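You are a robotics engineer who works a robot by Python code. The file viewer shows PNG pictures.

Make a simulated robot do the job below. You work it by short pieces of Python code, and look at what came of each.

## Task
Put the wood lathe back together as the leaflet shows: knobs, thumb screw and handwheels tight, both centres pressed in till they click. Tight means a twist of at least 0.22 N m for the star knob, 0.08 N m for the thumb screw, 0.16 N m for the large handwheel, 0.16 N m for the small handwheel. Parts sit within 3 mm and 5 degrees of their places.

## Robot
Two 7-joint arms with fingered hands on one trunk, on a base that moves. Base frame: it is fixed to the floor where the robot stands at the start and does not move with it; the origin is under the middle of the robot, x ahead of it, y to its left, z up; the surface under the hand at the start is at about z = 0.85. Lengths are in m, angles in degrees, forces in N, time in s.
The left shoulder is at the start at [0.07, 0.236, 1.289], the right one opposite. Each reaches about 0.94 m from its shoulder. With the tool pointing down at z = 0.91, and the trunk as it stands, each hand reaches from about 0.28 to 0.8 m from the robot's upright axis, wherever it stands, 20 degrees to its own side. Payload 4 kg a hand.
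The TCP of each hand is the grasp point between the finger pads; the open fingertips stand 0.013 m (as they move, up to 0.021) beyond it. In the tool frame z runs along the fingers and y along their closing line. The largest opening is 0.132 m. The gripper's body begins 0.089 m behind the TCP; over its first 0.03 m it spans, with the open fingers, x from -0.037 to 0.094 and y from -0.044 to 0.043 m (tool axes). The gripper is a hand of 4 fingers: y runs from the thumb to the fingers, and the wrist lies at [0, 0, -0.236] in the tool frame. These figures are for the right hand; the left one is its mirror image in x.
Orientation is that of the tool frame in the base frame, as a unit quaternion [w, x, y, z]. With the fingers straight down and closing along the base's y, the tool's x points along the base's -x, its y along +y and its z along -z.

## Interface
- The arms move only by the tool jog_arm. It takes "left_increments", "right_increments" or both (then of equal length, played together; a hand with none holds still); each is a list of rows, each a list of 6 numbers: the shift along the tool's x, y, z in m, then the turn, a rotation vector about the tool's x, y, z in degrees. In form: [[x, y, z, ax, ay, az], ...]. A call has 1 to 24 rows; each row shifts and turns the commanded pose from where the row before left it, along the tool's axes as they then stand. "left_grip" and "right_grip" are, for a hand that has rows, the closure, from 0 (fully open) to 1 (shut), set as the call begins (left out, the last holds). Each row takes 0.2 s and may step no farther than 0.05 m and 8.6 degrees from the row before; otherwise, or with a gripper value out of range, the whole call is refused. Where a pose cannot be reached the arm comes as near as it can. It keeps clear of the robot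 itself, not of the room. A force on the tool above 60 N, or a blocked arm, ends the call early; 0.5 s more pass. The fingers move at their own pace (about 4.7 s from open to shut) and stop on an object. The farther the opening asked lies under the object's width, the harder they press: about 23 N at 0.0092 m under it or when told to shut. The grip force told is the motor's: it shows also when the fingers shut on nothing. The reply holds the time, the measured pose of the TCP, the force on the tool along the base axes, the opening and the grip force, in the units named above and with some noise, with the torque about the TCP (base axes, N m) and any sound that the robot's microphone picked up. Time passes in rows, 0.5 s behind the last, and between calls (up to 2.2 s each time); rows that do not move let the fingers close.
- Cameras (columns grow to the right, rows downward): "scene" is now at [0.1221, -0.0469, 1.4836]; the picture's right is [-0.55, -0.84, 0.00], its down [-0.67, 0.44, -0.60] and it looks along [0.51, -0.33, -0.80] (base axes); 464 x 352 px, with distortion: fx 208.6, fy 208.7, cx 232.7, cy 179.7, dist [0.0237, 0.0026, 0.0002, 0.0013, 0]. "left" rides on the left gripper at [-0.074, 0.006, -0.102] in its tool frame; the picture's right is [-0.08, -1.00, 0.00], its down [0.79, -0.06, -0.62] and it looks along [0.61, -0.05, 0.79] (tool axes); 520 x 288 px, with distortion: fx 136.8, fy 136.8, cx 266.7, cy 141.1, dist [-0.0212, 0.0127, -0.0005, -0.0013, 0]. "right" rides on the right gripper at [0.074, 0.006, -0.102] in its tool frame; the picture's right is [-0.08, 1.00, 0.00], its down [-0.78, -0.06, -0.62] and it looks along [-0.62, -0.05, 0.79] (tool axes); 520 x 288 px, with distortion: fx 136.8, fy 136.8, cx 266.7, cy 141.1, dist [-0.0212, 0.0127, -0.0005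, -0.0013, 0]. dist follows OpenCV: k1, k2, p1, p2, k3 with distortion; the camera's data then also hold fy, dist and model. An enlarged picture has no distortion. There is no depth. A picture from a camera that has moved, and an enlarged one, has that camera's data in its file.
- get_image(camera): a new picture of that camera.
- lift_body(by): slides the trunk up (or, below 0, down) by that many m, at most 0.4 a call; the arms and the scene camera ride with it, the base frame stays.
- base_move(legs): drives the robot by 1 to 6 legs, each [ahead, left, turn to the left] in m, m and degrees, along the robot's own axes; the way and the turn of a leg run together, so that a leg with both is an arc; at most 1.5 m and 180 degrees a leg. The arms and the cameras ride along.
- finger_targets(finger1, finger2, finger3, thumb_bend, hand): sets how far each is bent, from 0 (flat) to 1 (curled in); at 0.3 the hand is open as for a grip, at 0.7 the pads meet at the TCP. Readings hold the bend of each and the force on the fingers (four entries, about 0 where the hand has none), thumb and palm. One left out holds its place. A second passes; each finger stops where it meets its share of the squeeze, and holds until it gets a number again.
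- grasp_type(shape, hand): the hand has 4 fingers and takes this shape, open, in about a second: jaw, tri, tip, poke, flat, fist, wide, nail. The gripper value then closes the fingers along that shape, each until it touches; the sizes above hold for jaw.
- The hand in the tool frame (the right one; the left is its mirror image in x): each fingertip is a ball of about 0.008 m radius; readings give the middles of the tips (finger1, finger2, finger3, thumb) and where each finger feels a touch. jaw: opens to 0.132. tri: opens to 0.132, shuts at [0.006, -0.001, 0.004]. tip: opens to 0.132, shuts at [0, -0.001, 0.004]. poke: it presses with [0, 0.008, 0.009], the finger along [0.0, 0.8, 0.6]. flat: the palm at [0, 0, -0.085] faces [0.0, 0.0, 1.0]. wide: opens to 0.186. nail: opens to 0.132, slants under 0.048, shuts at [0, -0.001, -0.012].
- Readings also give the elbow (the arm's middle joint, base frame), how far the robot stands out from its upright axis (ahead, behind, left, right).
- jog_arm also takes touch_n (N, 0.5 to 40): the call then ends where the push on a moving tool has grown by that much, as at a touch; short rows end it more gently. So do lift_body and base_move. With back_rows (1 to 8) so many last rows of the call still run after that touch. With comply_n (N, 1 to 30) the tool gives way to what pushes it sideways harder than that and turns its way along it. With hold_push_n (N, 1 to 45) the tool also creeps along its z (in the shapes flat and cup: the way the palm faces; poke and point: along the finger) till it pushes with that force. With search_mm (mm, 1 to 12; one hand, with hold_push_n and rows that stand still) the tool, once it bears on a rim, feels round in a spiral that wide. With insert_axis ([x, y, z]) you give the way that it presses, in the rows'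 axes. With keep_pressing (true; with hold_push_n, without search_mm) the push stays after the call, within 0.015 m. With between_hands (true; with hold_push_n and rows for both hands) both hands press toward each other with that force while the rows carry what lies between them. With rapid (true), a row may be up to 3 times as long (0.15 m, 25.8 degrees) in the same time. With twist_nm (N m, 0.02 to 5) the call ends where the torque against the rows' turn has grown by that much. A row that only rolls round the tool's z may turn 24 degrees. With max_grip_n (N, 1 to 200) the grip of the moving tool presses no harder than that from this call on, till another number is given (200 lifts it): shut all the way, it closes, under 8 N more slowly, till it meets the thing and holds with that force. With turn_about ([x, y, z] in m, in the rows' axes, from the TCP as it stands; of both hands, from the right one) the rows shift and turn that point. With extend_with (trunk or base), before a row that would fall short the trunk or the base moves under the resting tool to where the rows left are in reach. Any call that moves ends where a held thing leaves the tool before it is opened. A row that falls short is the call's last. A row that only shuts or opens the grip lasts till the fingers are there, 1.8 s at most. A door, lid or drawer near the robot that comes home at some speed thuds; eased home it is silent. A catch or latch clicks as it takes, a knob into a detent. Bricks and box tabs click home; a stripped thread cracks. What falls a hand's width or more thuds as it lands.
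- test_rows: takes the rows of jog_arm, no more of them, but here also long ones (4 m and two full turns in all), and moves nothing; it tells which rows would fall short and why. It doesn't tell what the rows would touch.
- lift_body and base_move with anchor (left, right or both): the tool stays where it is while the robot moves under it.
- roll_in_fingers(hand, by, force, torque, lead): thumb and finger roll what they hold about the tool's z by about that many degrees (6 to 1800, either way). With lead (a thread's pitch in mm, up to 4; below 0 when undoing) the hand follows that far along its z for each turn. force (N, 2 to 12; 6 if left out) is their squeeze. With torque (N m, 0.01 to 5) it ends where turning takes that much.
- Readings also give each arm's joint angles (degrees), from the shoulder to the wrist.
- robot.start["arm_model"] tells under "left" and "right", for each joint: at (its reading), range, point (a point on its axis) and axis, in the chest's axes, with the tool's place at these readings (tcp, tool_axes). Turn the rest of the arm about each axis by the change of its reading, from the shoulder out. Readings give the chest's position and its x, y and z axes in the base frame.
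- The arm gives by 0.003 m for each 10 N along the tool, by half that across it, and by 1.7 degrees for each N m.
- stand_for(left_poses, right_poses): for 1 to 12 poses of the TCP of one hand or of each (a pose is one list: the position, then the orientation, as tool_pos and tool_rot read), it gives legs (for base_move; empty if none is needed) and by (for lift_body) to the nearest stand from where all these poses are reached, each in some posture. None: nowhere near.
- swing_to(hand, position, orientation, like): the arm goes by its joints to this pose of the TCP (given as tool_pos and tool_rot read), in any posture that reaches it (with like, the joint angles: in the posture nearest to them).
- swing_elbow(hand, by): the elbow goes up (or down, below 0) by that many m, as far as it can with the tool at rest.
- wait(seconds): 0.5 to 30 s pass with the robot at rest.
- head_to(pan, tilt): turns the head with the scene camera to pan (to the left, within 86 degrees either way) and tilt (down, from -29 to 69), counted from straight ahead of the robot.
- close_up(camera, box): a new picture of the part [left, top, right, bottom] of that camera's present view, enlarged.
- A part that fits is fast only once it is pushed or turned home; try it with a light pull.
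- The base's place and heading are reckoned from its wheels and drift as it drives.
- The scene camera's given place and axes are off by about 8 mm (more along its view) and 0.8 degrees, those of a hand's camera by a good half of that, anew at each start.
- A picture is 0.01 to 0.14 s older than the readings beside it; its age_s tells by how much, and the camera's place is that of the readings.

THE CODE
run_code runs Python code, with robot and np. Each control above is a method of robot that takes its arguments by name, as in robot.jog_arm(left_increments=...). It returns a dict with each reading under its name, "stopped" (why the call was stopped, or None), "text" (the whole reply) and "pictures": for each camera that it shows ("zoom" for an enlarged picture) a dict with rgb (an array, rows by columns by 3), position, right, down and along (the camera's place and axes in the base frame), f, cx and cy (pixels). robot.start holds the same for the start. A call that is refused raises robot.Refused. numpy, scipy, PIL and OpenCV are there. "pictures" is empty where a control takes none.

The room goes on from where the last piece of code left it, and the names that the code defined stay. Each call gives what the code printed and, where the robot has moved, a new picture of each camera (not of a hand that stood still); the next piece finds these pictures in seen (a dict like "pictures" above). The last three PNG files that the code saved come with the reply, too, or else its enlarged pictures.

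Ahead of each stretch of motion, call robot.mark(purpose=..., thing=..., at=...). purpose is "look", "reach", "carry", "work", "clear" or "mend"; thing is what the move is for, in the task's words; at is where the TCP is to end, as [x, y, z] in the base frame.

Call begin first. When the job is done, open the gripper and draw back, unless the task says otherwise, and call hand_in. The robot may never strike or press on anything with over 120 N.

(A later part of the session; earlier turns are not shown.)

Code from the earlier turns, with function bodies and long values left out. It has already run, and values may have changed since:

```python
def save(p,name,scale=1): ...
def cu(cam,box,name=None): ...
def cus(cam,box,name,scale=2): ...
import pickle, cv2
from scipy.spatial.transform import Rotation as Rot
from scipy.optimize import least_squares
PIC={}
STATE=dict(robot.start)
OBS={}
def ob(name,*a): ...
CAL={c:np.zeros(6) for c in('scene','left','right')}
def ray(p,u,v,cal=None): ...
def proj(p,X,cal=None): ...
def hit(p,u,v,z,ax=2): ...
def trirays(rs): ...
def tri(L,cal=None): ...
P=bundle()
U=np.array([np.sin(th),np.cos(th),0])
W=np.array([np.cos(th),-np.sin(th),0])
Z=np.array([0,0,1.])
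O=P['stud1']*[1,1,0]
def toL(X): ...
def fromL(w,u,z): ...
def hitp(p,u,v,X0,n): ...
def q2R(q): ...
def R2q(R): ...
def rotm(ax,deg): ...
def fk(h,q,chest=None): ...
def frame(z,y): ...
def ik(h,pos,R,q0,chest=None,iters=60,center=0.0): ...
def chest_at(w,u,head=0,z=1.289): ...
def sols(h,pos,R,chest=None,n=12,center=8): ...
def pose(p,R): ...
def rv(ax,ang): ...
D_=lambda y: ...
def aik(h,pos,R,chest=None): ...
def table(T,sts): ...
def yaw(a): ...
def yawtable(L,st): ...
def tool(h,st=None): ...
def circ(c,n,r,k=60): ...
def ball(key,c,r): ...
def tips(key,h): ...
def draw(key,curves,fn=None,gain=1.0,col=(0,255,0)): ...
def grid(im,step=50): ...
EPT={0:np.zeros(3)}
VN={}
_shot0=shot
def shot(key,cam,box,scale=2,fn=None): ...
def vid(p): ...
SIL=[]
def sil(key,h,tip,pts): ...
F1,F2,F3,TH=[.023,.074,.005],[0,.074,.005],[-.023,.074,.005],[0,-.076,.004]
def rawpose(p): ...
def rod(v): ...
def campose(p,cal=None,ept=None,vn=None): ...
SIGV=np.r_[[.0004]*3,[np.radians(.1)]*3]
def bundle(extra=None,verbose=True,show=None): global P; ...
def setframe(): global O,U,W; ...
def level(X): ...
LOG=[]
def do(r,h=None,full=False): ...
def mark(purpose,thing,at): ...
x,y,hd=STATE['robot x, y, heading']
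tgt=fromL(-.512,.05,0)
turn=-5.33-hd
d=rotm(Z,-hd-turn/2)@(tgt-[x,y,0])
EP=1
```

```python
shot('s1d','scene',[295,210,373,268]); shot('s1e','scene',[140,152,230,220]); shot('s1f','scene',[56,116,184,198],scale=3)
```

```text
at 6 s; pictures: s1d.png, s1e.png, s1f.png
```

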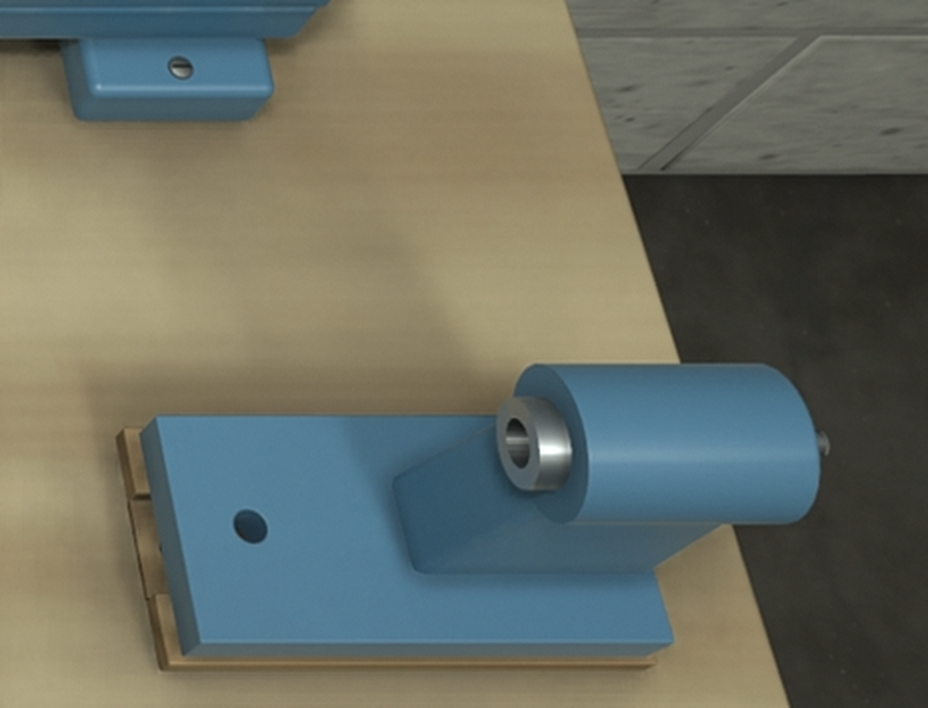

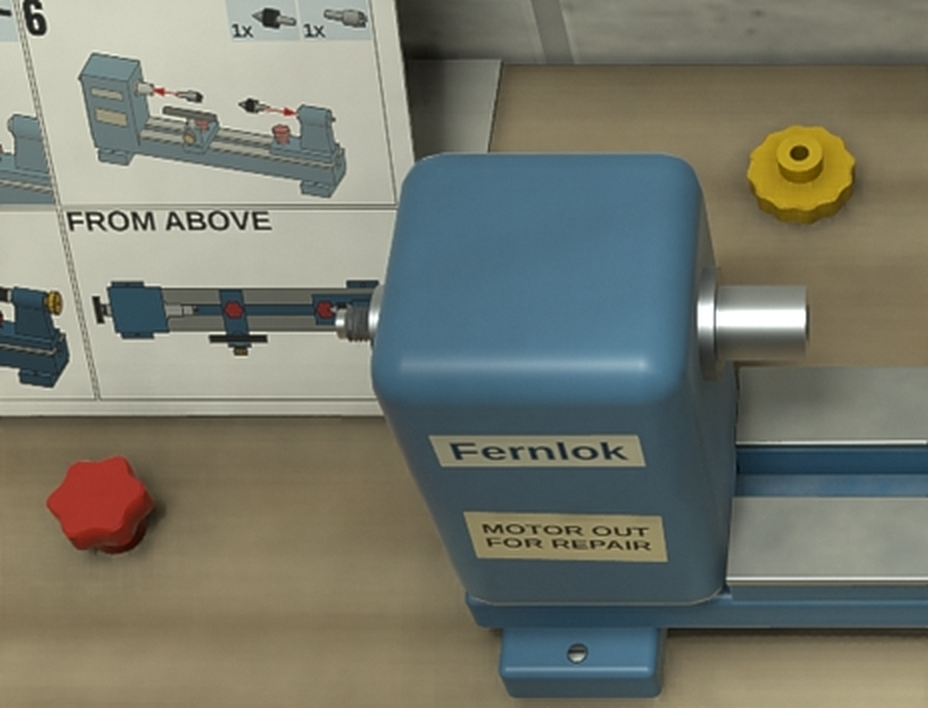

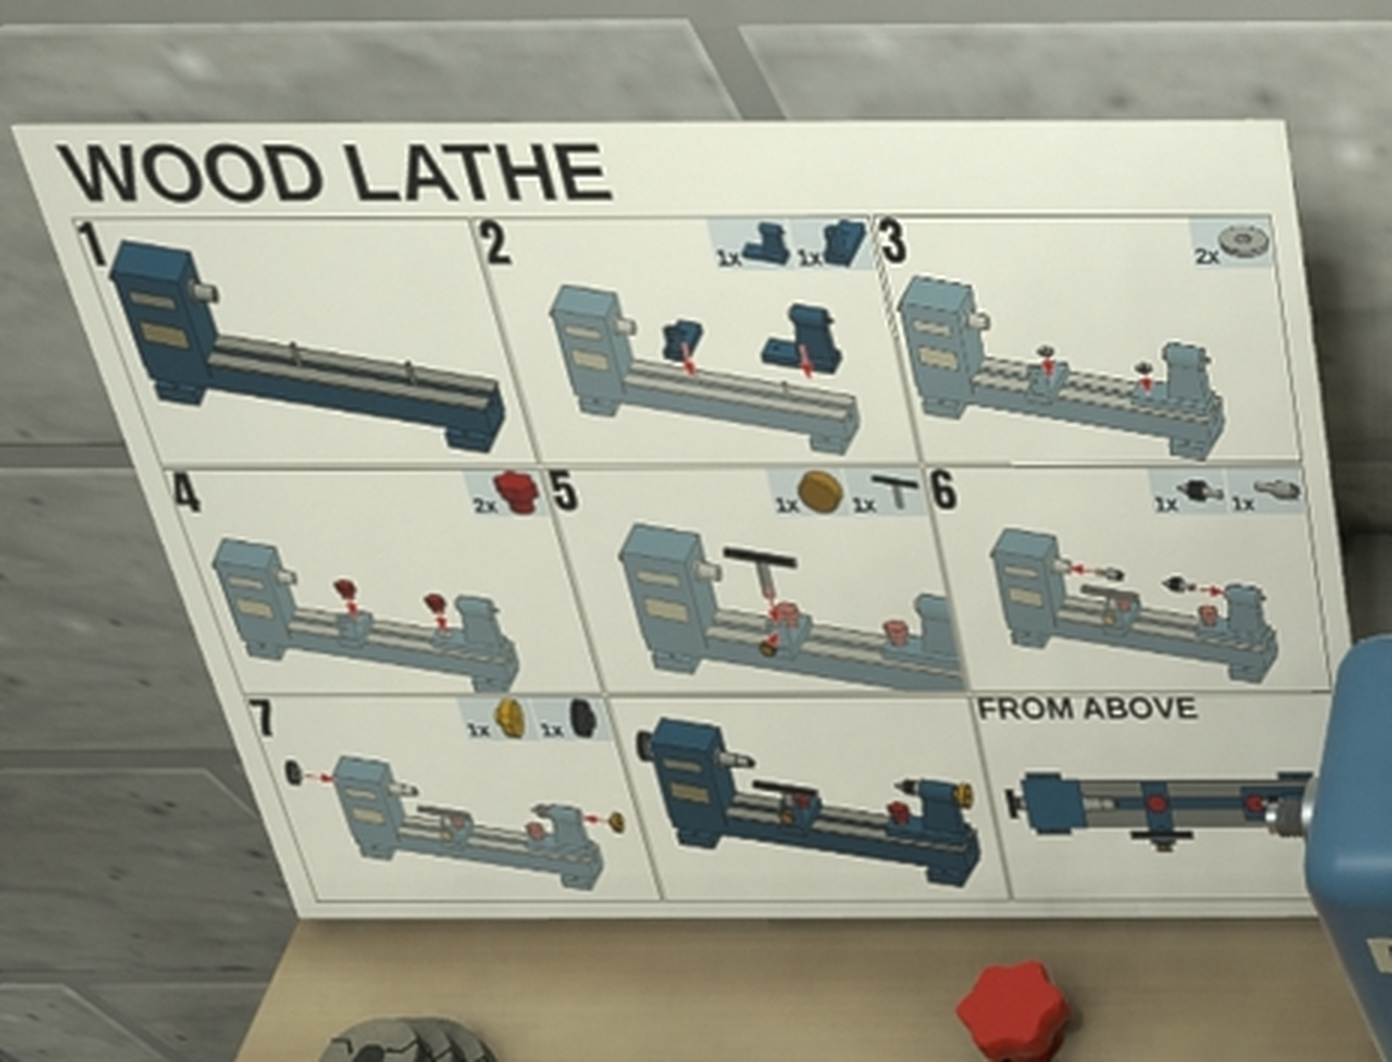

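```python
shot('l1a','left',[210,74,302,124]); shot('l1b','left',[262,34,362,90]); shot('l1c','left',[274,82,364,132])
```

```text
at 6 s; pictures: l1a.png, l1b.png, l1c.png
```

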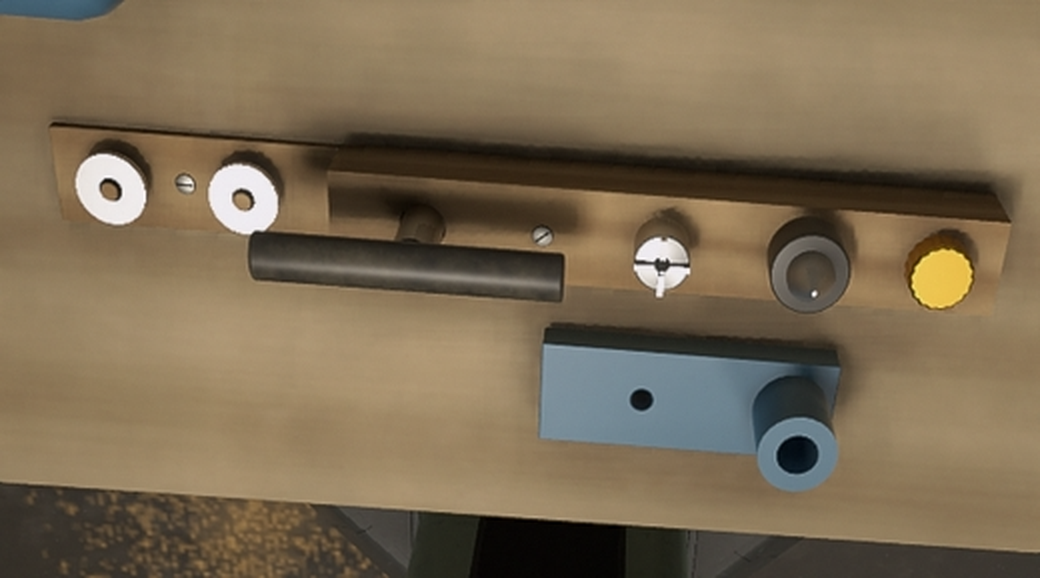

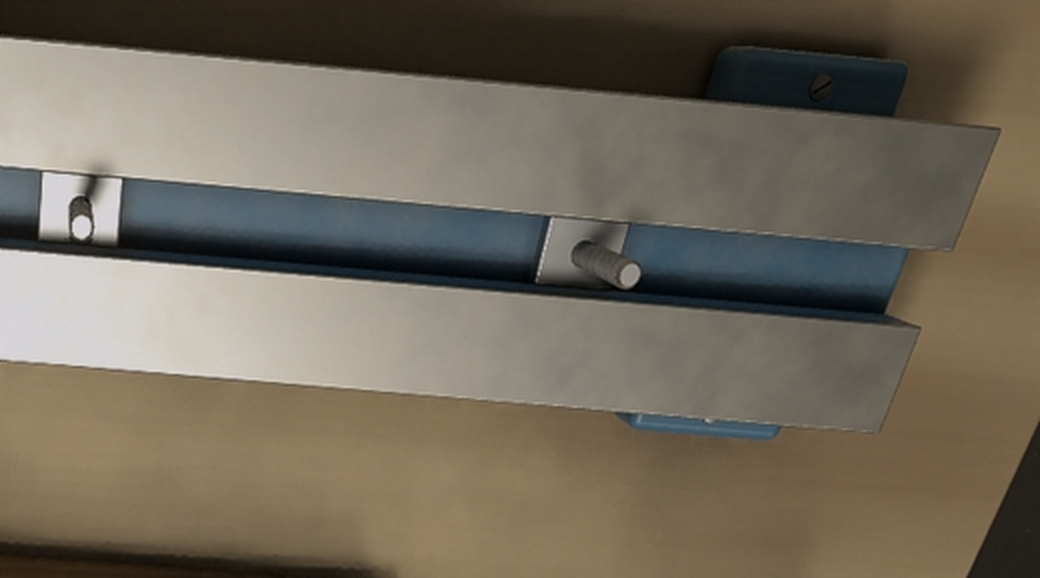

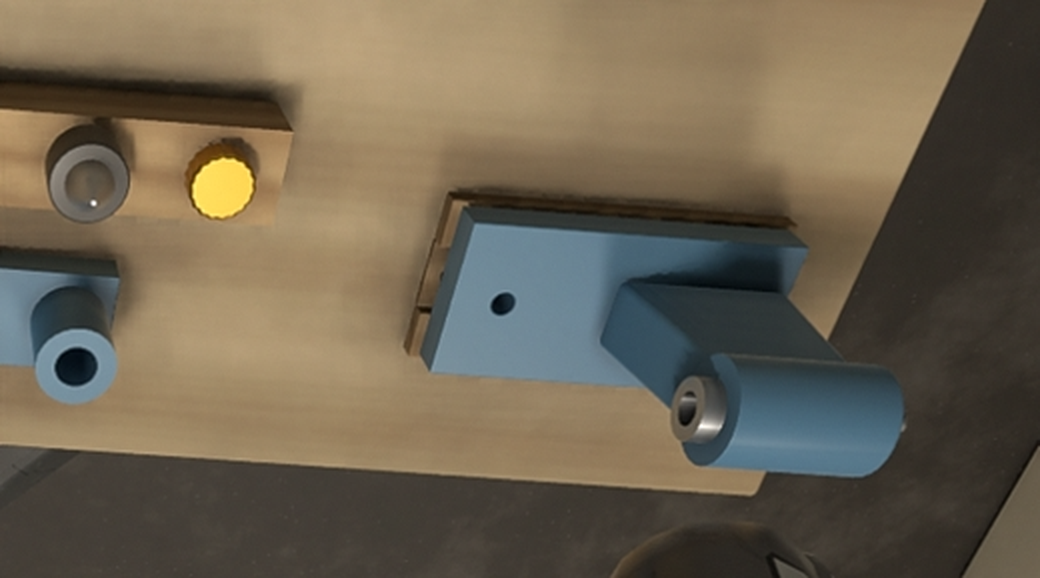

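```python
shot('r1a','right',[305,52,435,126]); shot('r1b','right',[360,0,490,62]); shot('r1c','right',[280,0,370,50])
```

```text
at 6 s; pictures: r1a.png, r1b.png, r1c.png
```

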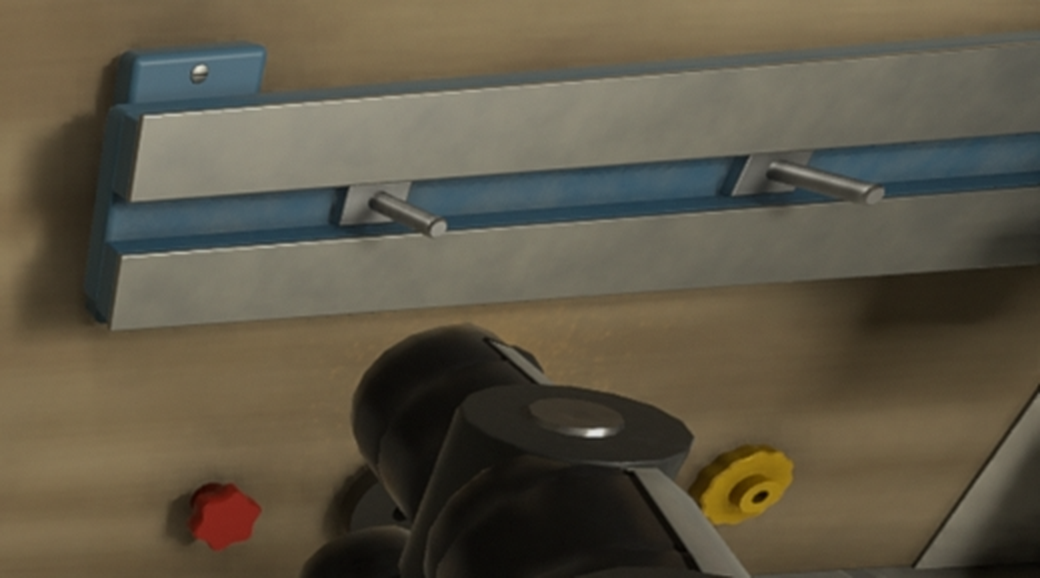

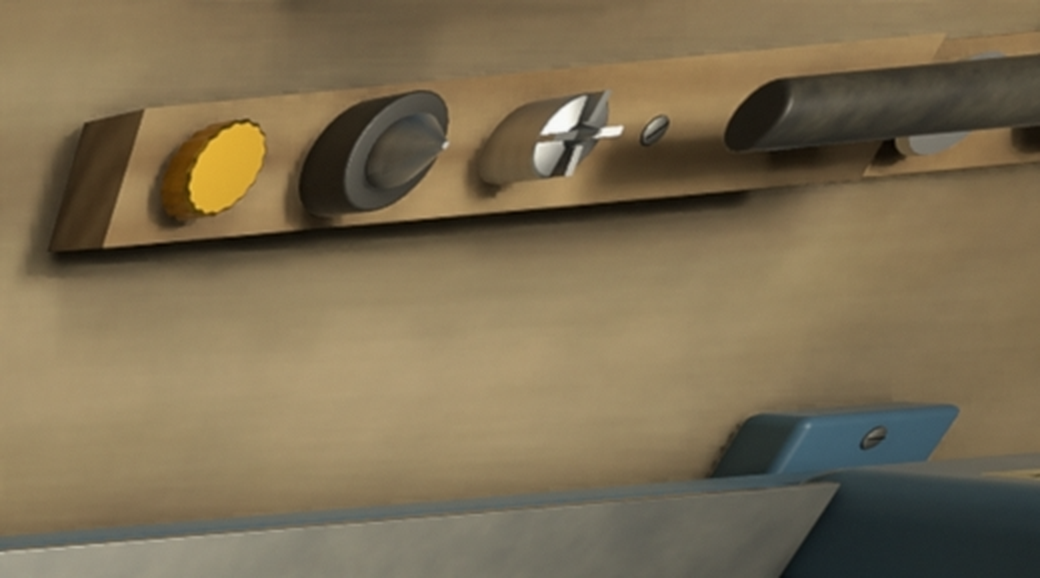

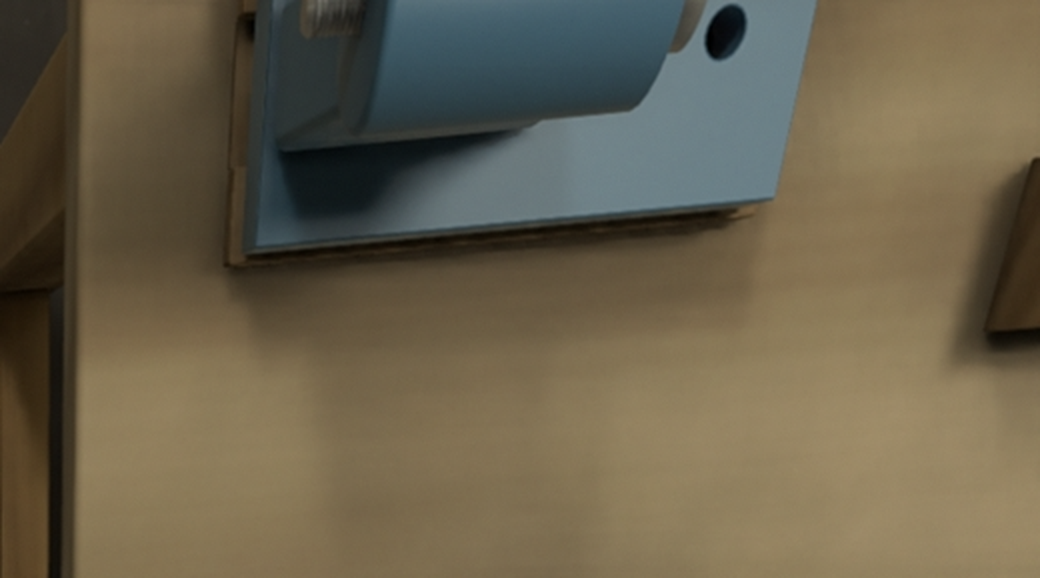

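```python
ob('stud1','s1c',79,360,'l1b',82,227,'r1a',875,195); ob('stud2','s1c',566,360,'l1b',629,275,'r1a',438,229)
ob('footR','s1c',742,590,'s1d',180,68,'r1a',200,73); ob('footL','s1a',191,94,'s1e',577,652,'r1b',874,437)
ob('rs1','s1a',668,384,'s1b',50,267,'l1a',542,236,'r1b',655,130); ob('rs0','s1a',217,413,'l1a',185,184)
ob('livetip','s1b',400,225,'l1a',814,294,'l1c',93,203,'r1b',445,146)
ob('thumbtop','s1b',559,253,'l1a',942,279,'l1c',223,188,'r1b',227,168)
ob('bedFR','s1c',891,515,'l1b',879,432,'r1a',143,114); ob('bedFRi','s1c',870,433,'l1b',920,327,'r1a',131,201)
ob('bedBRi','s1c',855,378,'l1b',951,250,'r1a',122,255); ob('bedBR','s1c',835,303,'l1b',1000,128,'r1a',111,330)
ob('bhole','s1b',199,525,'s1a',817,641,'l1a',641,400); ob('bsock','s1b',432,493,'l1a',797,455,'l1c',76,367)
ob('bA','s1b',55,451,'s1a',674,568,'l1a',544,343); ob('bB','s1b',55,601,'l1a',539,437)
ob('thole','s1d',250,526,'l1c',503,304,'r1c',726,32); ob('tA','s1d',157,416,'l1c',472,223,'r1c',775,197); ob('tB','s1d',200,643,'l1c',431,372)
ob('tC','s1d',674,642,'s0c',661,430); ob('tD','l1c',808,248,'l0c',767,239,'r1c',257,246)
ob('tquill','s1d',517,443,'l1c',687,409)
ob('peg1','s1a',129,399,'l1a',110,190); ob('peg2','s1a',292,399,'l1a',243,201)
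ob('bigw','s1c',254,99); ob('knob2','s1c',494,99,'r1a',227,519); ob('smallw','s1e',800,152,'r1a',760,496)
ob('rackRF','s1b',643,327,'r1b',146,109); ob('rackRB','s1b',626,209,'l1a',1011,222,'l1c',293,130,'r1b',103,247)
ob('knob1','s1e',98,499,'s0f',222,306)
ob('lblTL','s1e',429,436,'s0d',281,502); ob('lblTR','s1e',639,435,'s0d',537,407)
bundle(level)
print('robot',toL(STATE['robot x, y, heading'][:2]+[0]),toL(STATE['chest position']))
```

```text
scene [ -5.3  -2.1 -17.1] [-0.02 -0.15 -0.09]
left [ 3.7  3.2 -9.7] [ 0.45 -0.18  0.09]
right [-4.9  0.2  4. ] [ 0.36  0.34 -0.42]
tip r 0.008450315061670976 sil rms 0.0005115515502317153 cost 87.36459619673411 EPT {0: array([ 0.0017, -0.004 , -0.0046]), 1: array([0., 0., 0.])} O [ 0.5385 -0.3162  0.    ] th 5.636398616392283
('right', 0) [ 0.1 -0.5  0.5] [0.01 0.   0.01]
('left', 0) [ 0.1 -0.1  0.2] [ 0.12 -0.05 -0.08]
('scene', 1) [ 0.  -0.1  0.1] [-0.03 -0.03  0.06]
('left', 1) [-0.1  0.5 -0.4] [-0.09  0.03 -0.  ]
('right', 1) [-0.   0.3 -0.4] [0.04 0.06 0.08]
stud2 [ 0.     -0.173   0.9571] [0.4 0.2 0.4 0.3 0.1 0.2 0.2]
stud1 [0.     0.     0.9572] [0.3 0.1 0.1 0.4 0.2 0.4]
footR [-0.0512 -0.2502  0.874 ] [0.7 0.2 0.2 0.1 0.6 0.2]
footL [-0.0512  0.1902  0.8739] [0.1 0.2 0.3 0.1 0.3 0. ]
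rs1 [-0.1502  0.0352  0.8827] [0.1 0.1 0.2 0.2 0.1 0.1 0.1 0. ]
rs0 [-0.15    0.1753  0.8544] [0.2 0.1 0.1 0.1]
livetip [-0.1502 -0.0649  0.9217] [0.3 0.1 0.4 0.5 0.1 0.2 0.4]
thumbtop [-0.1503 -0.115   0.8967] [0.8 0.4 0.5 0.4 0.2 0.2 0.2]
bedFR [-0.0448 -0.2898  0.9231] [0.6 0.8 0.4 0.5 0.5 0.3 0.7]
bedFRi [-0.0116 -0.2898  0.9235] [0.4 0.2 0.1 0.2 0.4 0.2]
bedBRi [ 0.0113 -0.2897  0.9236] [0.3 0.2 0.3 0.3 0.5]
bedBR [ 0.0446 -0.29    0.9232] [0.3 0.4 0.1 0.4 0.4]
bhole [-0.2205 -0.0075  0.8663] [0.  0.1 0.1 0.2 0.2]
bsock [-0.221  -0.0695  0.9064] [0.3 0.1 0.3 0.1 0.1 0.1]
bA [-0.1997  0.0338  0.8654] [0.3 0.2 0.3 0.2 0.3]
bB [-0.241   0.0344  0.8651] [0.  0.1 0.1 0.1]
thole [-0.1954 -0.2401  0.8765] [0.2 0.1 0.1 0.2 0.2 0.2]
tA [-0.1639 -0.2191  0.8762] [0.3 0.2 0.5 0.8 0.3]
tB [-0.2271 -0.2195  0.8762] [0.4 0.4 0.5 0.3]
tquill [-0.1956 -0.2828  0.959 ] [0.  0.1 0.2 0.1]
peg1 [-0.1498  0.2003  0.8682] [0.1 0.1 0.1 0.2]
peg2 [-0.1501  0.1503  0.8683] [0.1 0.1 0.2 0.2]
bigw [ 0.1816 -0.0864  0.8718] [0.1 0.2 0.3]
knob2 [ 0.1766 -0.1895  0.8765] [0.9 0.5 0.8 0.1]
rackRF [-0.1682 -0.1399  0.8825] [0.2 0.1 0.2 0.3]
rackRB [-0.1322 -0.14    0.8819] [0.3 0.  0.3 0.2 0.1 0.2 0.3]
tC [-0.2271 -0.3522  0.8757] [0.1 0.1]
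tD [-0.1637 -0.3518  0.8762] [0.3 0.1 0.2]
smallw [0.1874 0.116  0.8713] [0.1 0.1]
knob1 [0.0141 0.3849 0.8758] [0.5 0.4]
lblTL [-0.0486  0.2133  1.0333] [0.2 0.2]
lblTR [-0.0478  0.1471  1.0317] [0.1 0.1]
robot [-0.5171  0.0405  0.    ] [-0.509   0.0399  1.4174]
at 6 s; pictures: none, as the robot has not moved
```

```python
print('barrel ends',toL(hitp('s1d',552,443,P['tquill'],W)),toL(hitp('s1d',778,443,P['tquill'],W)),toL(hitp('s1d',826,443,P['tquill'],W)))
def linedist(key,u,v,X0,ax):
    o,d=ray(key,u,v); n=np.cross(d,ax); return (X0-o)@n/np.linalg.norm(n)
print('barrel r',linedist('s1d',670,364,P['tquill'],U),linedist('s1d',670,523,P['tquill'],U))
print('socket r',toL(hit('s1b',373,493,.9064)),toL(hit('s1b',491,493,.9064)),'bore',toL(hit('s1b',402,493,.9064)),'hole',toL(hit('s1b',182.5,525,.866)),toL(hit('s1b',216,525,.866)))
from scipy.spatial.transform import Slerp
def poses2rows(p,R,poses):
    rows=[]
    for p2,R2 in poses:
        rows.append([float(a) for a in np.r_[R.T@(p2-p),Rot.from_matrix(R.T@R2).as_rotvec(degrees=True)]]); p,R=p2,R2
    return rows
def plan(h,wps,v=.04,a=8.0,n=None,blend=.03,start=None,ease=True):
    p,R=start or tool(h); K=[(p,R)]
    for w in wps:
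        K.append((np.asarray(w[0],float),w[1]) if isinstance(w,tuple) else (np.asarray(w,float),K[-1][1]))
    c=[max(np.linalg.norm(K[i+1][0]-K[i][0])/v,np.degrees(Rot.from_matrix(K[i][1].T@K[i+1][1]).magnitude())/a,1e-4) for i in range(len(K)-1)]
    s=np.r_[0,np.cumsum(c)]; sl=Slerp(s,Rot.from_matrix([k[1] for k in K])); Pp=np.array([k[0] for k in K])
    lin=lambda t:np.array([np.interp(t,s,Pp[:,j]) for j in range(3)]).T
    n=n or int(np.ceil(s[-1]+(1 if ease and s[-1]>1.5 else 0)))
    wt=np.ones(n)
    if ease and n>2: wt[0]=wt[-1]=.5
    ts=np.minimum(np.cumsum(wt)/wt.sum()*s[-1],s[-1]); out=[]
    for t in ts:
        b=min(blend/v,t,s[-1]-t); out.append((lin(np.linspace(t-b,t+b,9)).mean(0),sl(t).as_matrix()))
    return poses2rows(p,R,out),out
def test(h,wps,**k):
    rows,_=plan(h,wps,**k)
    if len(rows)>24: rows,_=plan(h,wps,**dict(k,n=24))
    print(len(rows),'rows:',robot.test_rows(**{h+'_increments':rows})['text'])
def jog(h,rows,grip=None,**kw):
    if grip is not None: kw[h+'_grip']=float(grip)
    return do(robot.jog_arm(**{h+'_increments':[[float(a) for a in r] for r in rows]},**kw),h)
def go(h,wps,grip=None,v=.04,a=8.0,n=None,blend=.03,still=0,ease=True,**kw):
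    rows,_=plan(h,wps,v,a,n,blend,ease=ease); rows+=[[0]*6]*still
    for i in range(0,len(rows),24):
        r=jog(h,rows[i:i+24],grip if i==0 else None,**kw)
        if r['stopped']: break
    return r
def go2(wl,wr,gl=None,gr=None,v=.04,a=8.0,**kw):
    n=max(len(plan('left',wl,v,a)[0]),len(plan('right',wr,v,a)[0])); L=plan('left',wl,v,a,n)[0]; Rr=plan('right',wr,v,a,n)[0]
    for i in range(0,n,24):
        k=dict(kw)
        if i==0 and gl is not None: k['left_grip']=float(gl)
        if i==0 and gr is not None: k['right_grip']=float(gr)
        r=do(robot.jog_arm(left_increments=L[i:i+24],right_increments=Rr[i:i+24],**k),['left','right'])
        if r['stopped']: break
    return r
G=lambda w:1-w/.132
def best(h,p,R,near=None):
    q,m,e=aik(h,p,R); k=np.where(q[:,1]<85)[0]
    if near is not None: k=k[np.argsort(-(np.minimum(m[k],20)-.1*np.linalg.norm(q[k]-near,axis=1)))]
    return q[k[0]],m[k[0]]
def jpath(h,q1,n=8):
    q0=np.array(STATE[h+'_joint angles'])
    for t in np.linspace(0,1,n):
        p,R,pts,_=fk(h,q0+(q1-q0)*t); print(toL(p).round(3),(np.array([W,U,Z])@R[:,2]).round(2),'wrist',toL(pts[5]).round(2),'elbow',toL(pts[3]).round(2))
q,m=best('right',fromL(-.1956,-.318,1.08),yaw(180)); print(q,m); jpath('right',q)
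print(best('right',fromL(-.1956,-.318,.97),yaw(180)),best('right',fromL(0,-.25,1.06),yaw(180)))
```

```text
barrel ends [-0.1956 -0.292   0.9585] [-0.1956 -0.3509  0.9583] [-0.1956 -0.3634  0.9583]
barrel r -0.01961664553679353 0.019844496758376455
socket r [-0.2211 -0.0532  0.9064] [-0.2211 -0.0858  0.9064] bore [-0.2211 -0.0612  0.9064] hole [-0.2205 -0.0028  0.866 ] [-0.2205 -0.0125  0.866 ]
[ 131.1749   80.2275 -140.1895  139.6212  -79.       -3.172   -33.967 ] 4.378842927634878
[-0.067 -0.462  1.322] [ 0.  0. -1.] wrist [-0.07 -0.46  1.56] elbow [-0.36 -0.44  1.66]
[-0.148 -0.529  1.289] [ 0.03  0.03 -1.  ] wrist [-0.16 -0.54  1.53] elbow [-0.45 -0.47  1.63]
[-0.203 -0.532  1.219] [ 0.04  0.12 -0.99] wrist [-0.21 -0.56  1.45] elbow [-0.5  -0.5   1.57]
[-0.22  -0.483  1.146] [ 0.03  0.23 -0.97] wrist [-0.23 -0.54  1.38] elbow [-0.51 -0.53  1.5 ]
[-0.213 -0.412  1.097] [-0.    0.29 -0.96] wrist [-0.21 -0.48  1.32] elbow [-0.49 -0.54  1.44]
[-0.202 -0.347  1.074] [-0.04  0.28 -0.96] wrist [-0.19 -0.41  1.3 ] elbow [-0.45 -0.54  1.41]
[-0.196 -0.313  1.071] [-0.04  0.17 -0.98] wrist [-0.19 -0.35  1.3 ] elbow [-0.4  -0.54  1.42]
[-0.195 -0.319  1.082] [ 0. -0. -1.] wrist [-0.2  -0.32  1.32] elbow [-0.37 -0.53  1.45]
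(array([  76.1132,   79.0256, -104.5204,  129.0355,  -69.    ,  -19.6269,  -43.4444]), np.float64(14.964507527977048)) (array([ 109.9677,   45.6993, -127.0999,  103.8524,  -65.    ,    7.9796,  -34.7215]), np.float64(19.0))
at 6 s; pictures: none, as the robot has not moved
```

```python
p=fromL(-.1956,-.319,1.025); q,m=best('right',p,yaw(180)); print(q,m)
mark('reach','tailstock',fromL(-.1956,-.319,.969))
do(robot.swing_to(hand='right',position=p.tolist(),orientation=R2q(yaw(180)),like=q.tolist()),'right')
shot('r2a','right',[150,30,390,200]); shot('l2a','left',[290,90,380,160]); shot('s2a','scene',[305,200,405,290])
for k in('r2a','l2a','s2a'): draw(k,tips(k,'right')+[circ(fromL(-.1956,u,.959),U,.02) for u in(-.292,-.351)]+[P[n] for n in('tC','tD','thole','tA','tB')],gain=1.3)
```

```text
[ 104.9768   80.5682 -124.578   134.9659  -74.      -12.2846  -38.2053] 9.034113089478751
t 11.4 stopped: None []
  right L [-0.1951 -0.3198  1.0245] z [-0.003 -0.    -1.   ] y [-1.    -0.001  0.003] F [-0.3 -0.8  0.7] M [-0.04 -0.    0.  ] w 0.1322 g 0.0 [0.1, 0.1, 0.1, 0.0, 0.1, 0.1] q [  99   81 -119  136  -75  -13  -38]
at 11 s; pictures: scene, right, r2a.png, l2a.png, s2a.png
```

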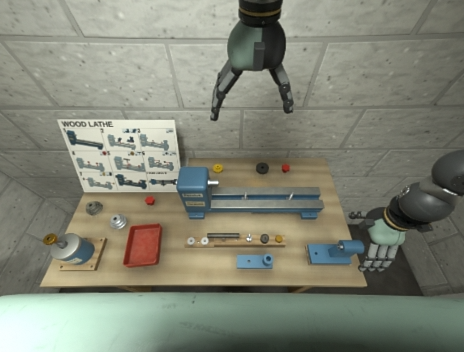

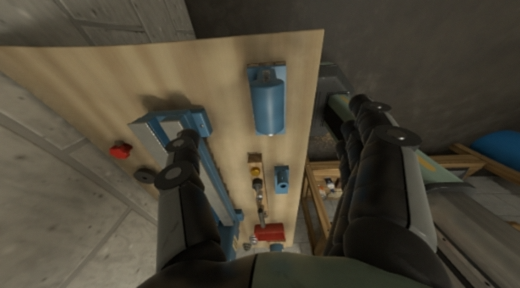

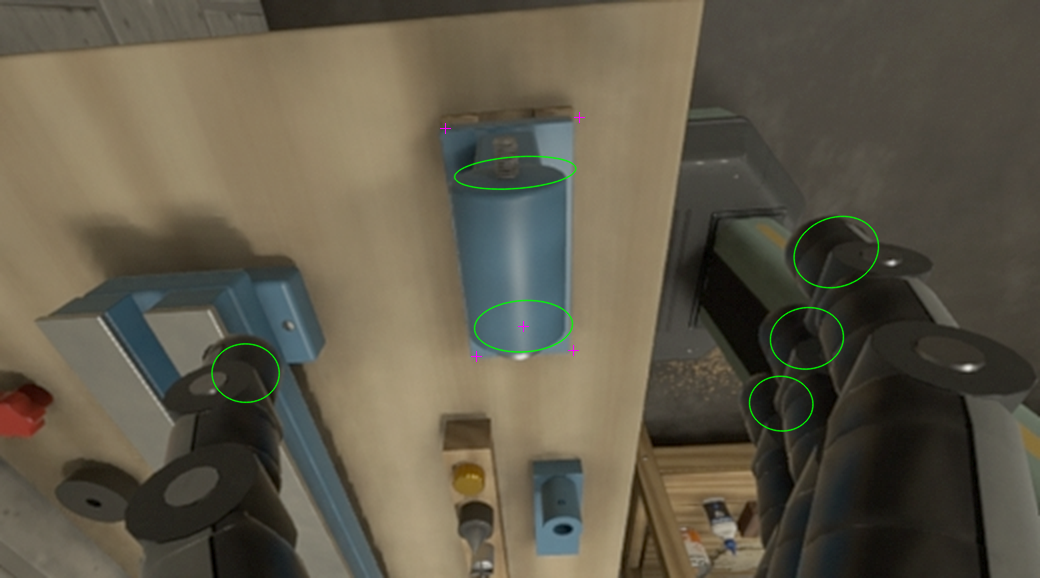

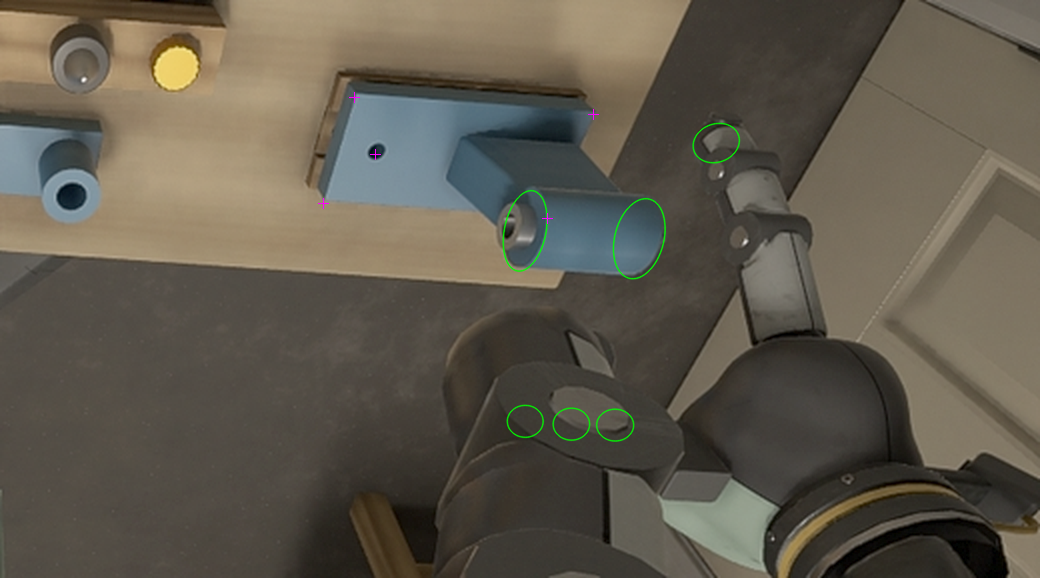

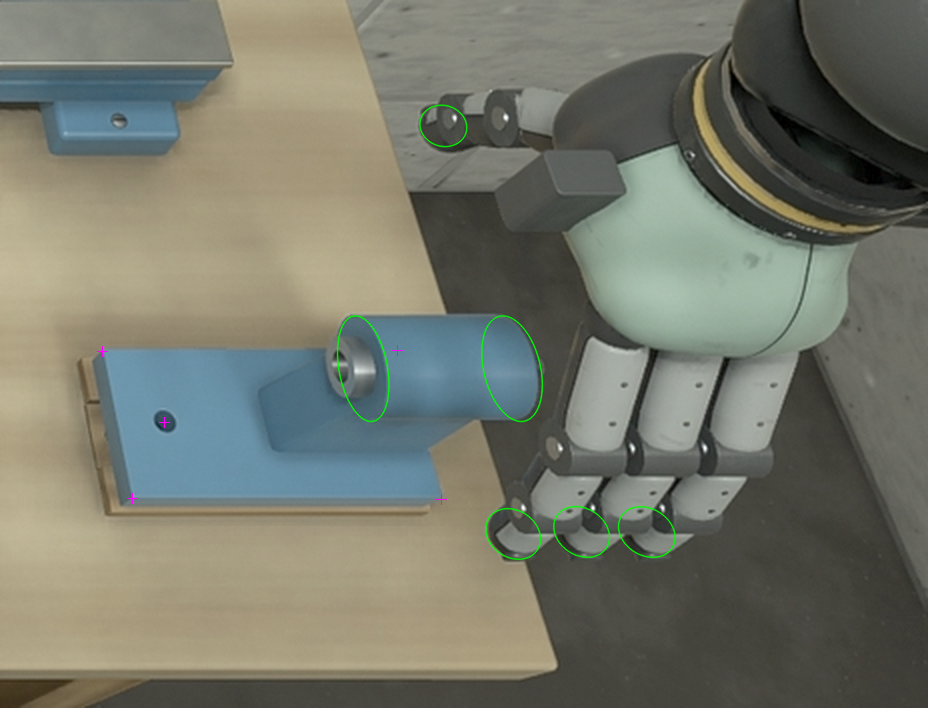

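```python
for l in LOG: print(l['time_s'],l['left_tool_pos'],l['left_tool_rot'],l['chest position'],l['chest axes'][2],l['robot x, y, heading'])
for k in('l1a','l2a','s1a','s2a'): print(PIC[k]['position'],PIC[k]['along'])
for k in('r0a','r1a','r2a','l0a','l1a','l2a'):
    p=PIC[k]; t,R=tool(p['cam'],p['state']); o,Rc=rawpose(p); print(k,R.T@(o-t),Rot.from_matrix(R.T@Rc).as_rotvec(degrees=True))
shot('r2b','right',[225,140,325,196]); shot('r2c','right',[110,90,230,186]); shot('r2d','right',[222,55,312,105])
for k in('r2b','r2c','r2d'): draw(k,[],gain=1.4)
```

```text
2.1 [0.4856, -0.0312, 1.349] [-0.002, 0.0, 1.0, 0.0] [0.0044, -0.0022, 1.4184] [0.0034, -0.0018, 1.0] [0.0005, 0.0017, 0.1]
4.6 [0.5113, -0.3062, 1.3519] [-0.001, 0.051, 0.999, 0.003] [0.0367, -0.2288, 1.4176] [0.003, -0.004, 1.0] [0.028, -0.2253, -5.9]
6.0 [0.5111, -0.3054, 1.3509] [-0.001, 0.051, 0.999, 0.002] [0.0359, -0.2265, 1.4174] [0.0028, -0.0024, 1.0] [0.0279, -0.2251, -5.9]
11.4 [0.5115, -0.3033, 1.3515] [-0.001, 0.051, 0.999, 0.002] [0.0356, -0.226, 1.4173] [0.0026, -0.0021, 1.0] [0.0279, -0.2251, -5.9]
[ 0.5867 -0.3076  1.4531] [-0.6181  0.0172 -0.786 ]
[ 0.5871 -0.3077  1.4542] [-0.618   0.0165 -0.786 ]
[ 0.163  -0.2401  1.6085] [ 0.5541 -0.054  -0.8307]
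[ 0.1627 -0.2395  1.6084] [ 0.5542 -0.0542 -0.8306]
r0a [ 0.074   0.0063 -0.1025] [-29.1594 -31.2868  90.5955]
r1a [ 0.0738  0.0051 -0.1012] [-29.0394 -31.1011  90.6493]
r2a [ 0.0731  0.0059 -0.1002] [-29.0174 -31.3819  90.5379]
l0a [-0.0736  0.0052 -0.1038] [-28.9014  31.2749 -90.7178]
l1a [-0.0752  0.0059 -0.1023] [-28.8993  31.3116 -90.6612]
l2a [-0.0754  0.0037 -0.1029] [-28.8637  31.3337 -90.6757]
at 11 s; pictures: r2b.png, r2c.png, r2d.png
```

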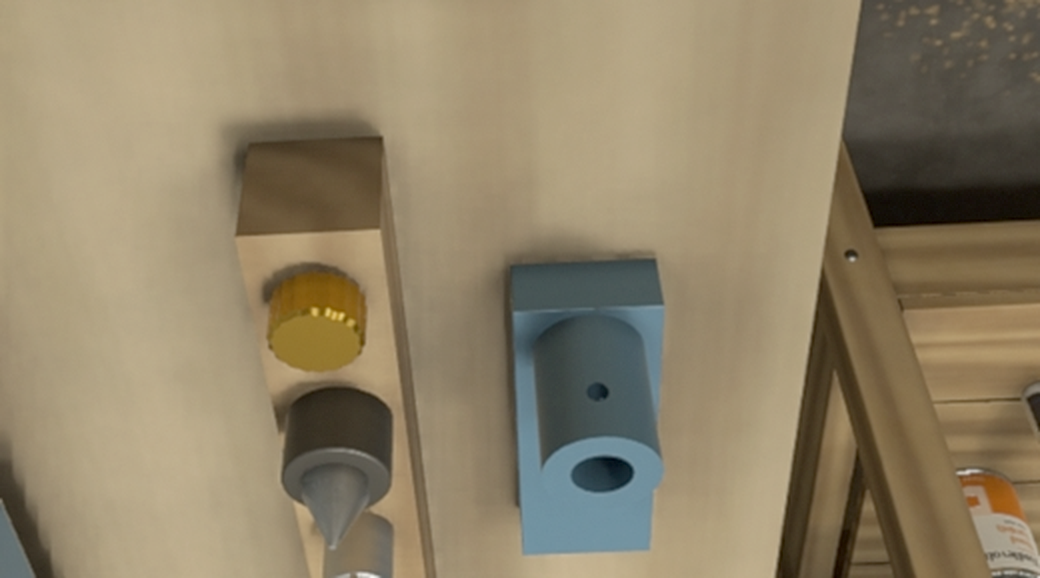

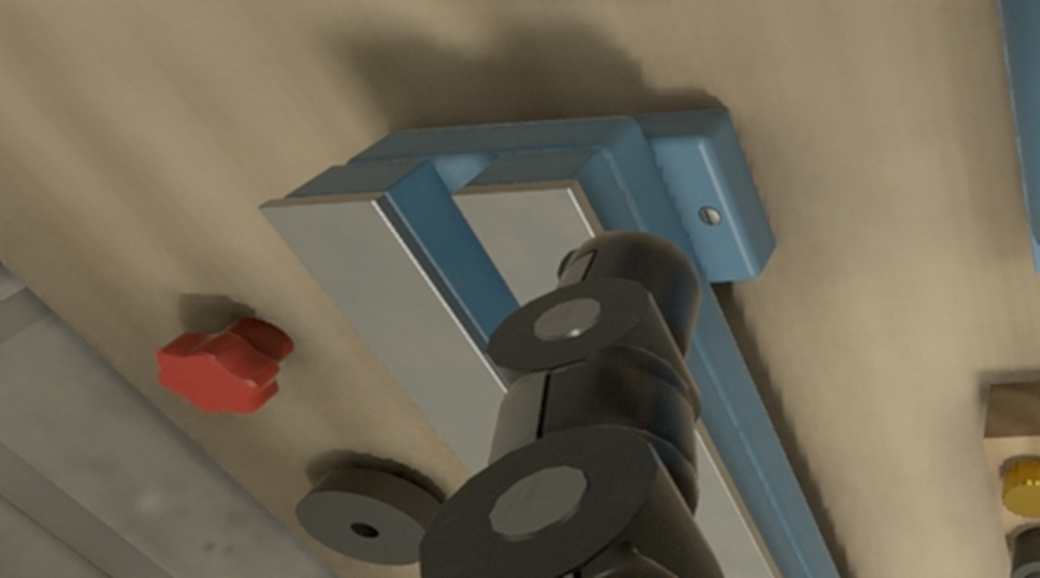

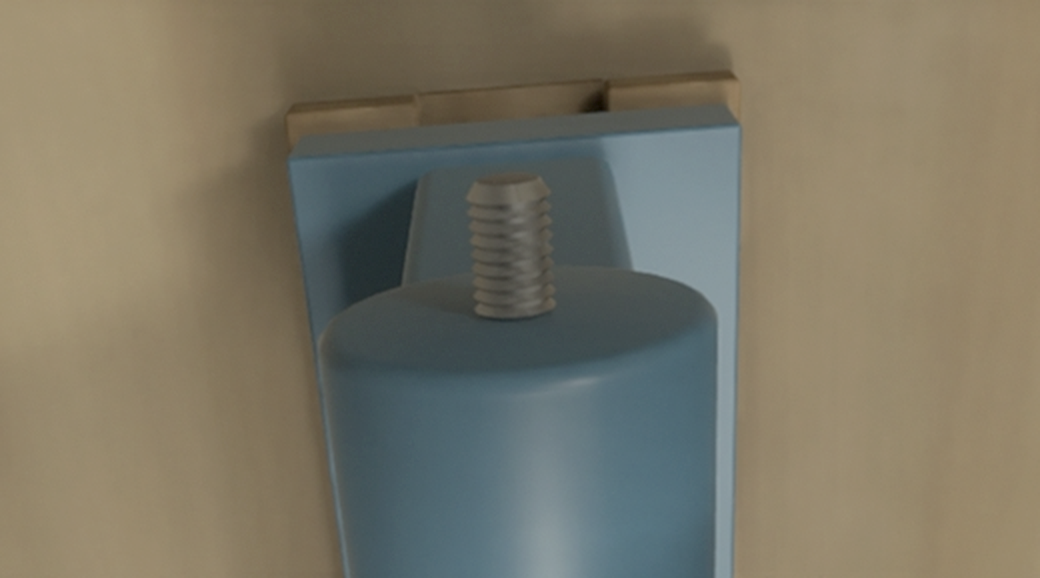

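```python
MNT={'right':(np.array([.074,.006,-.102]),Rot.from_rotvec([-28.98,-31.28,90.64],degrees=True).as_matrix()),'left':(np.array([-.074,.006,-.102]),Rot.from_rotvec([-28.98,31.28,-90.64],degrees=True).as_matrix())}
def toolcam(p,refined=True):
    if isinstance(p,str): p=PIC[p]
    h=p['cam']
    if refined:
        o,R=campose(p); c=CAL[h]; R=R@rod(c[3:]).T; o=o-R@c[:3]
    else: o,R=rawpose(p)
    Rt=R@MNT[h][1].T; return o-Rt@MNT[h][0],Rt
S2=[]
for key,u,v,c,n in SIL:
    h='right' if key[0]=='r' or key=='s0t' else 'left'
    p,R=tool(h,PIC[key]['state']); t=R.T@(c-p); p2,R2=toolcam('r0a' if h=='right' else 'l0a',False); S2.append((key,u,v,p2+R2@t,n))
SIL=S2
ob('rackRB','r2b',236,237); ob('rackRF','r2b',380,229); ob('livetip','r2b',333,548); ob('thumbtop','r2b',316,341); ob('bsock','r2b',602,473)
ob('bA','r2b',523,555); ob('bB','r2b',650,550)
ob('bedBR','r2c',261,208); ob('bedBRi','r2c',374,200); ob('bedFRi','r2c',452,195); ob('bedFR','r2c',569,188); ob('footR','r2c',709,215); ob('bigw','r2c',364,530)
ob('tD','r2d',290,160); ob('tC','r2d',740,125)
bundle(level,show=['stud1','stud2','thole','tquill','bsock','bhole','bedFR','tC','tD'])
print('side hole',toL(hitp('r2b',597,391,P['bsock']-.016*U,U)),'tail stud end',toL(hitp('r2d',509,178,P['tquill'],Z)),toL(hitp('r2d',515,312,P['tquill'],Z)))
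print(toL(toolcam('r2b')[0]),toL(toolcam('r2b',False)[0]))
```

```text
scene [ -4.8  -3.2 -16.4] [-0.01 -0.23 -0.02]
left [  4.8   4.7 -10.5] [ 0.55 -0.26 -0.  ]
right [-4.1  0.5  3.4] [ 0.33  0.29 -0.41]
tip r 0.008488265115343273 sil rms 0.0005358228537400216 cost 101.94822797034833 EPT {0: array([ 0.0023, -0.0039, -0.0046]), 1: array([0., 0., 0.])} O [ 0.5394 -0.316   0.    ] th 5.663145203223338
('left', 0) [ 0.1 -0.2  0.2] [ 0.13 -0.04 -0.07]
('scene', 1) [ 0.  -0.   0.1] [-0.   -0.    0.05]
('left', 1) [-0.1  0.2 -0.2] [-0.04  0.   -0.02]
('right', 1) [ 0.2  0.3 -0.1] [-0.02  0.1   0.11]
('right', 1) [ 0.2  0.1 -0.6] [ 0.09  0.   -0.  ]
stud2 [ 0.0001 -0.1727  0.9584] [0.5 0.2 0.4 0.4 0.1 0.3 0.2]
stud1 [0.     0.     0.9585] [0.2 0.1 0.1 0.4 0.2 0.3]
bedFR [-0.0445 -0.2892  0.9242] [0.5 0.9 0.3 0.5 0.4 0.3 0.8 0.1]
bhole [-0.22   -0.0073  0.8678] [0.  0.1 0.1 0.2 0.2]
bsock [-0.2205 -0.0694  0.9075] [0.2 0.2 0.2 0.1 0.2 0.3 0.2]
thole [-0.1948 -0.2396  0.8774] [0.3 0.  0.1 0.2 0.2 0.1]
tquill [-0.1951 -0.2824  0.9597] [0.  0.1 0.2 0.1]
tC [-0.2265 -0.3513  0.8767] [0.1 0.1 0. ]
tD [-0.1632 -0.3512  0.8767] [0.2 0.2 0.1 0. ]
side hole [-0.2203 -0.0854  0.8934] tail stud end [-0.195  -0.3618  0.9597] [-0.1948 -0.3499  0.9597]
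[-0.1959 -0.3196  1.0232] [-0.1957 -0.3191  1.0228]
at 11 s; pictures: none, as the robot has not moved
```

```python
toolread=tool
_TC={}
def tool(h,st=None):
    if st is not None: return st.get(h+'_T') or toolread(h,st)
    return STATE[h+'_T']
def upd():
    for h in('left','right'):
        p=dict(robot.get_image(camera=h)['pictures'][h],cam=h); STATE[h+'_T']=toolcam(p,False)
ML=lambda:np.array([W,U,Z])
def do(r,h=None,full=False):
    STATE.update({k:v for k,v in r.items() if k!='pictures'}); upd(); LOG.append({k:v for k,v in STATE.items() if k not in('pictures','arm_model')})
    if full: print(r['text']); return r
    known=set(robot.start.keys())
    ex=[l for l in r['text'].split('\n') if l.split(':')[0] not in known]
    print('t',r.get('time_s'),'stopped:',r['stopped'],ex)
    for hh in([h] if isinstance(h,str) else (h or [])):
        p,R=tool(hh); M=ML()
        print(' ',hh,'L',toL(p),'z',(M@R[:,2]).round(3),'y',(M@R[:,1]).round(3),'F',(M@STATE[hh+'_wrist_force']).round(1),'M',(M@STATE[hh+'_moment']).round(2),'w',STATE[hh+'_width'],'g',STATE[hh+'_grip_force'],STATE[hh+'_finger forces'],'q',np.round(STATE[hh+'_joint angles']).astype(int))
    return r
upd()
mark('reach','tailstock',fromL(-.195,-.319,.9695))
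go('right',[(fromL(-.195,-.319,.9695),yaw(180))],grip=G(.048),v=.008)
jog('right',[[0]*6],grip=1)
print(STATE['right_fingertips'])
shot('x1','right',[170,60,370,200]); draw('x1',tips('x1','right'),gain=1.4)
shot('x2','scene',[295,205,395,285]); draw('x2',tips('x2','right'),gain=1.2)
```

```text
t 13.4 stopped: None ["right joints allow a turn about the tool's z of: [210.0, -130.0]"]
  right L [-0.1954 -0.319   0.9717] z [-0.001  0.001 -1.   ] y [-1.    -0.003  0.001] F [ 0.  -0.2  0.1] M [-0.01  0.02  0.  ] w 0.0499 g 4.8 [0.0, 0.0, 0.0, 0.0, 0.0, 0.0] q [  91   78 -122  130  -66  -19  -43]
t 14.8 stopped: None ['left_mean force: [-0.07, 0.06, 0.12]', 'right_mean force: [-0.6, -0.23, 0.0]', 'right_touch: [[0.0232, 0.019, 0.0061], [0.0, 0.0188, 0.0068], [-0.0234, 0.0186, 0.0057], [-0.0001, -0.0194, 0.0059]]', "right joints allow a turn about the tool's z of: [210.0, -130.0]"]
  right L [-0.1957 -0.3191  0.9716] z [-0.001  0.001 -1.   ] y [-1.    -0.003  0.001] F [-0.6 -0.3  0.1] M [ 0.02 -0.04  0.  ] w 0.0343 g 22.9 [6.2, 6.3, 6.5, 0.0, 16.8, 0.1] q [  91   78 -122  130  -66  -19  -43]
[[0.023, 0.0245, 0.0048], [-0.0001, 0.0239, 0.0053], [-0.0226, 0.024, 0.0054], [0.0006, -0.0249, 0.0032]]
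at 15 s; pictures: scene, right, x1.png, x2.png
```

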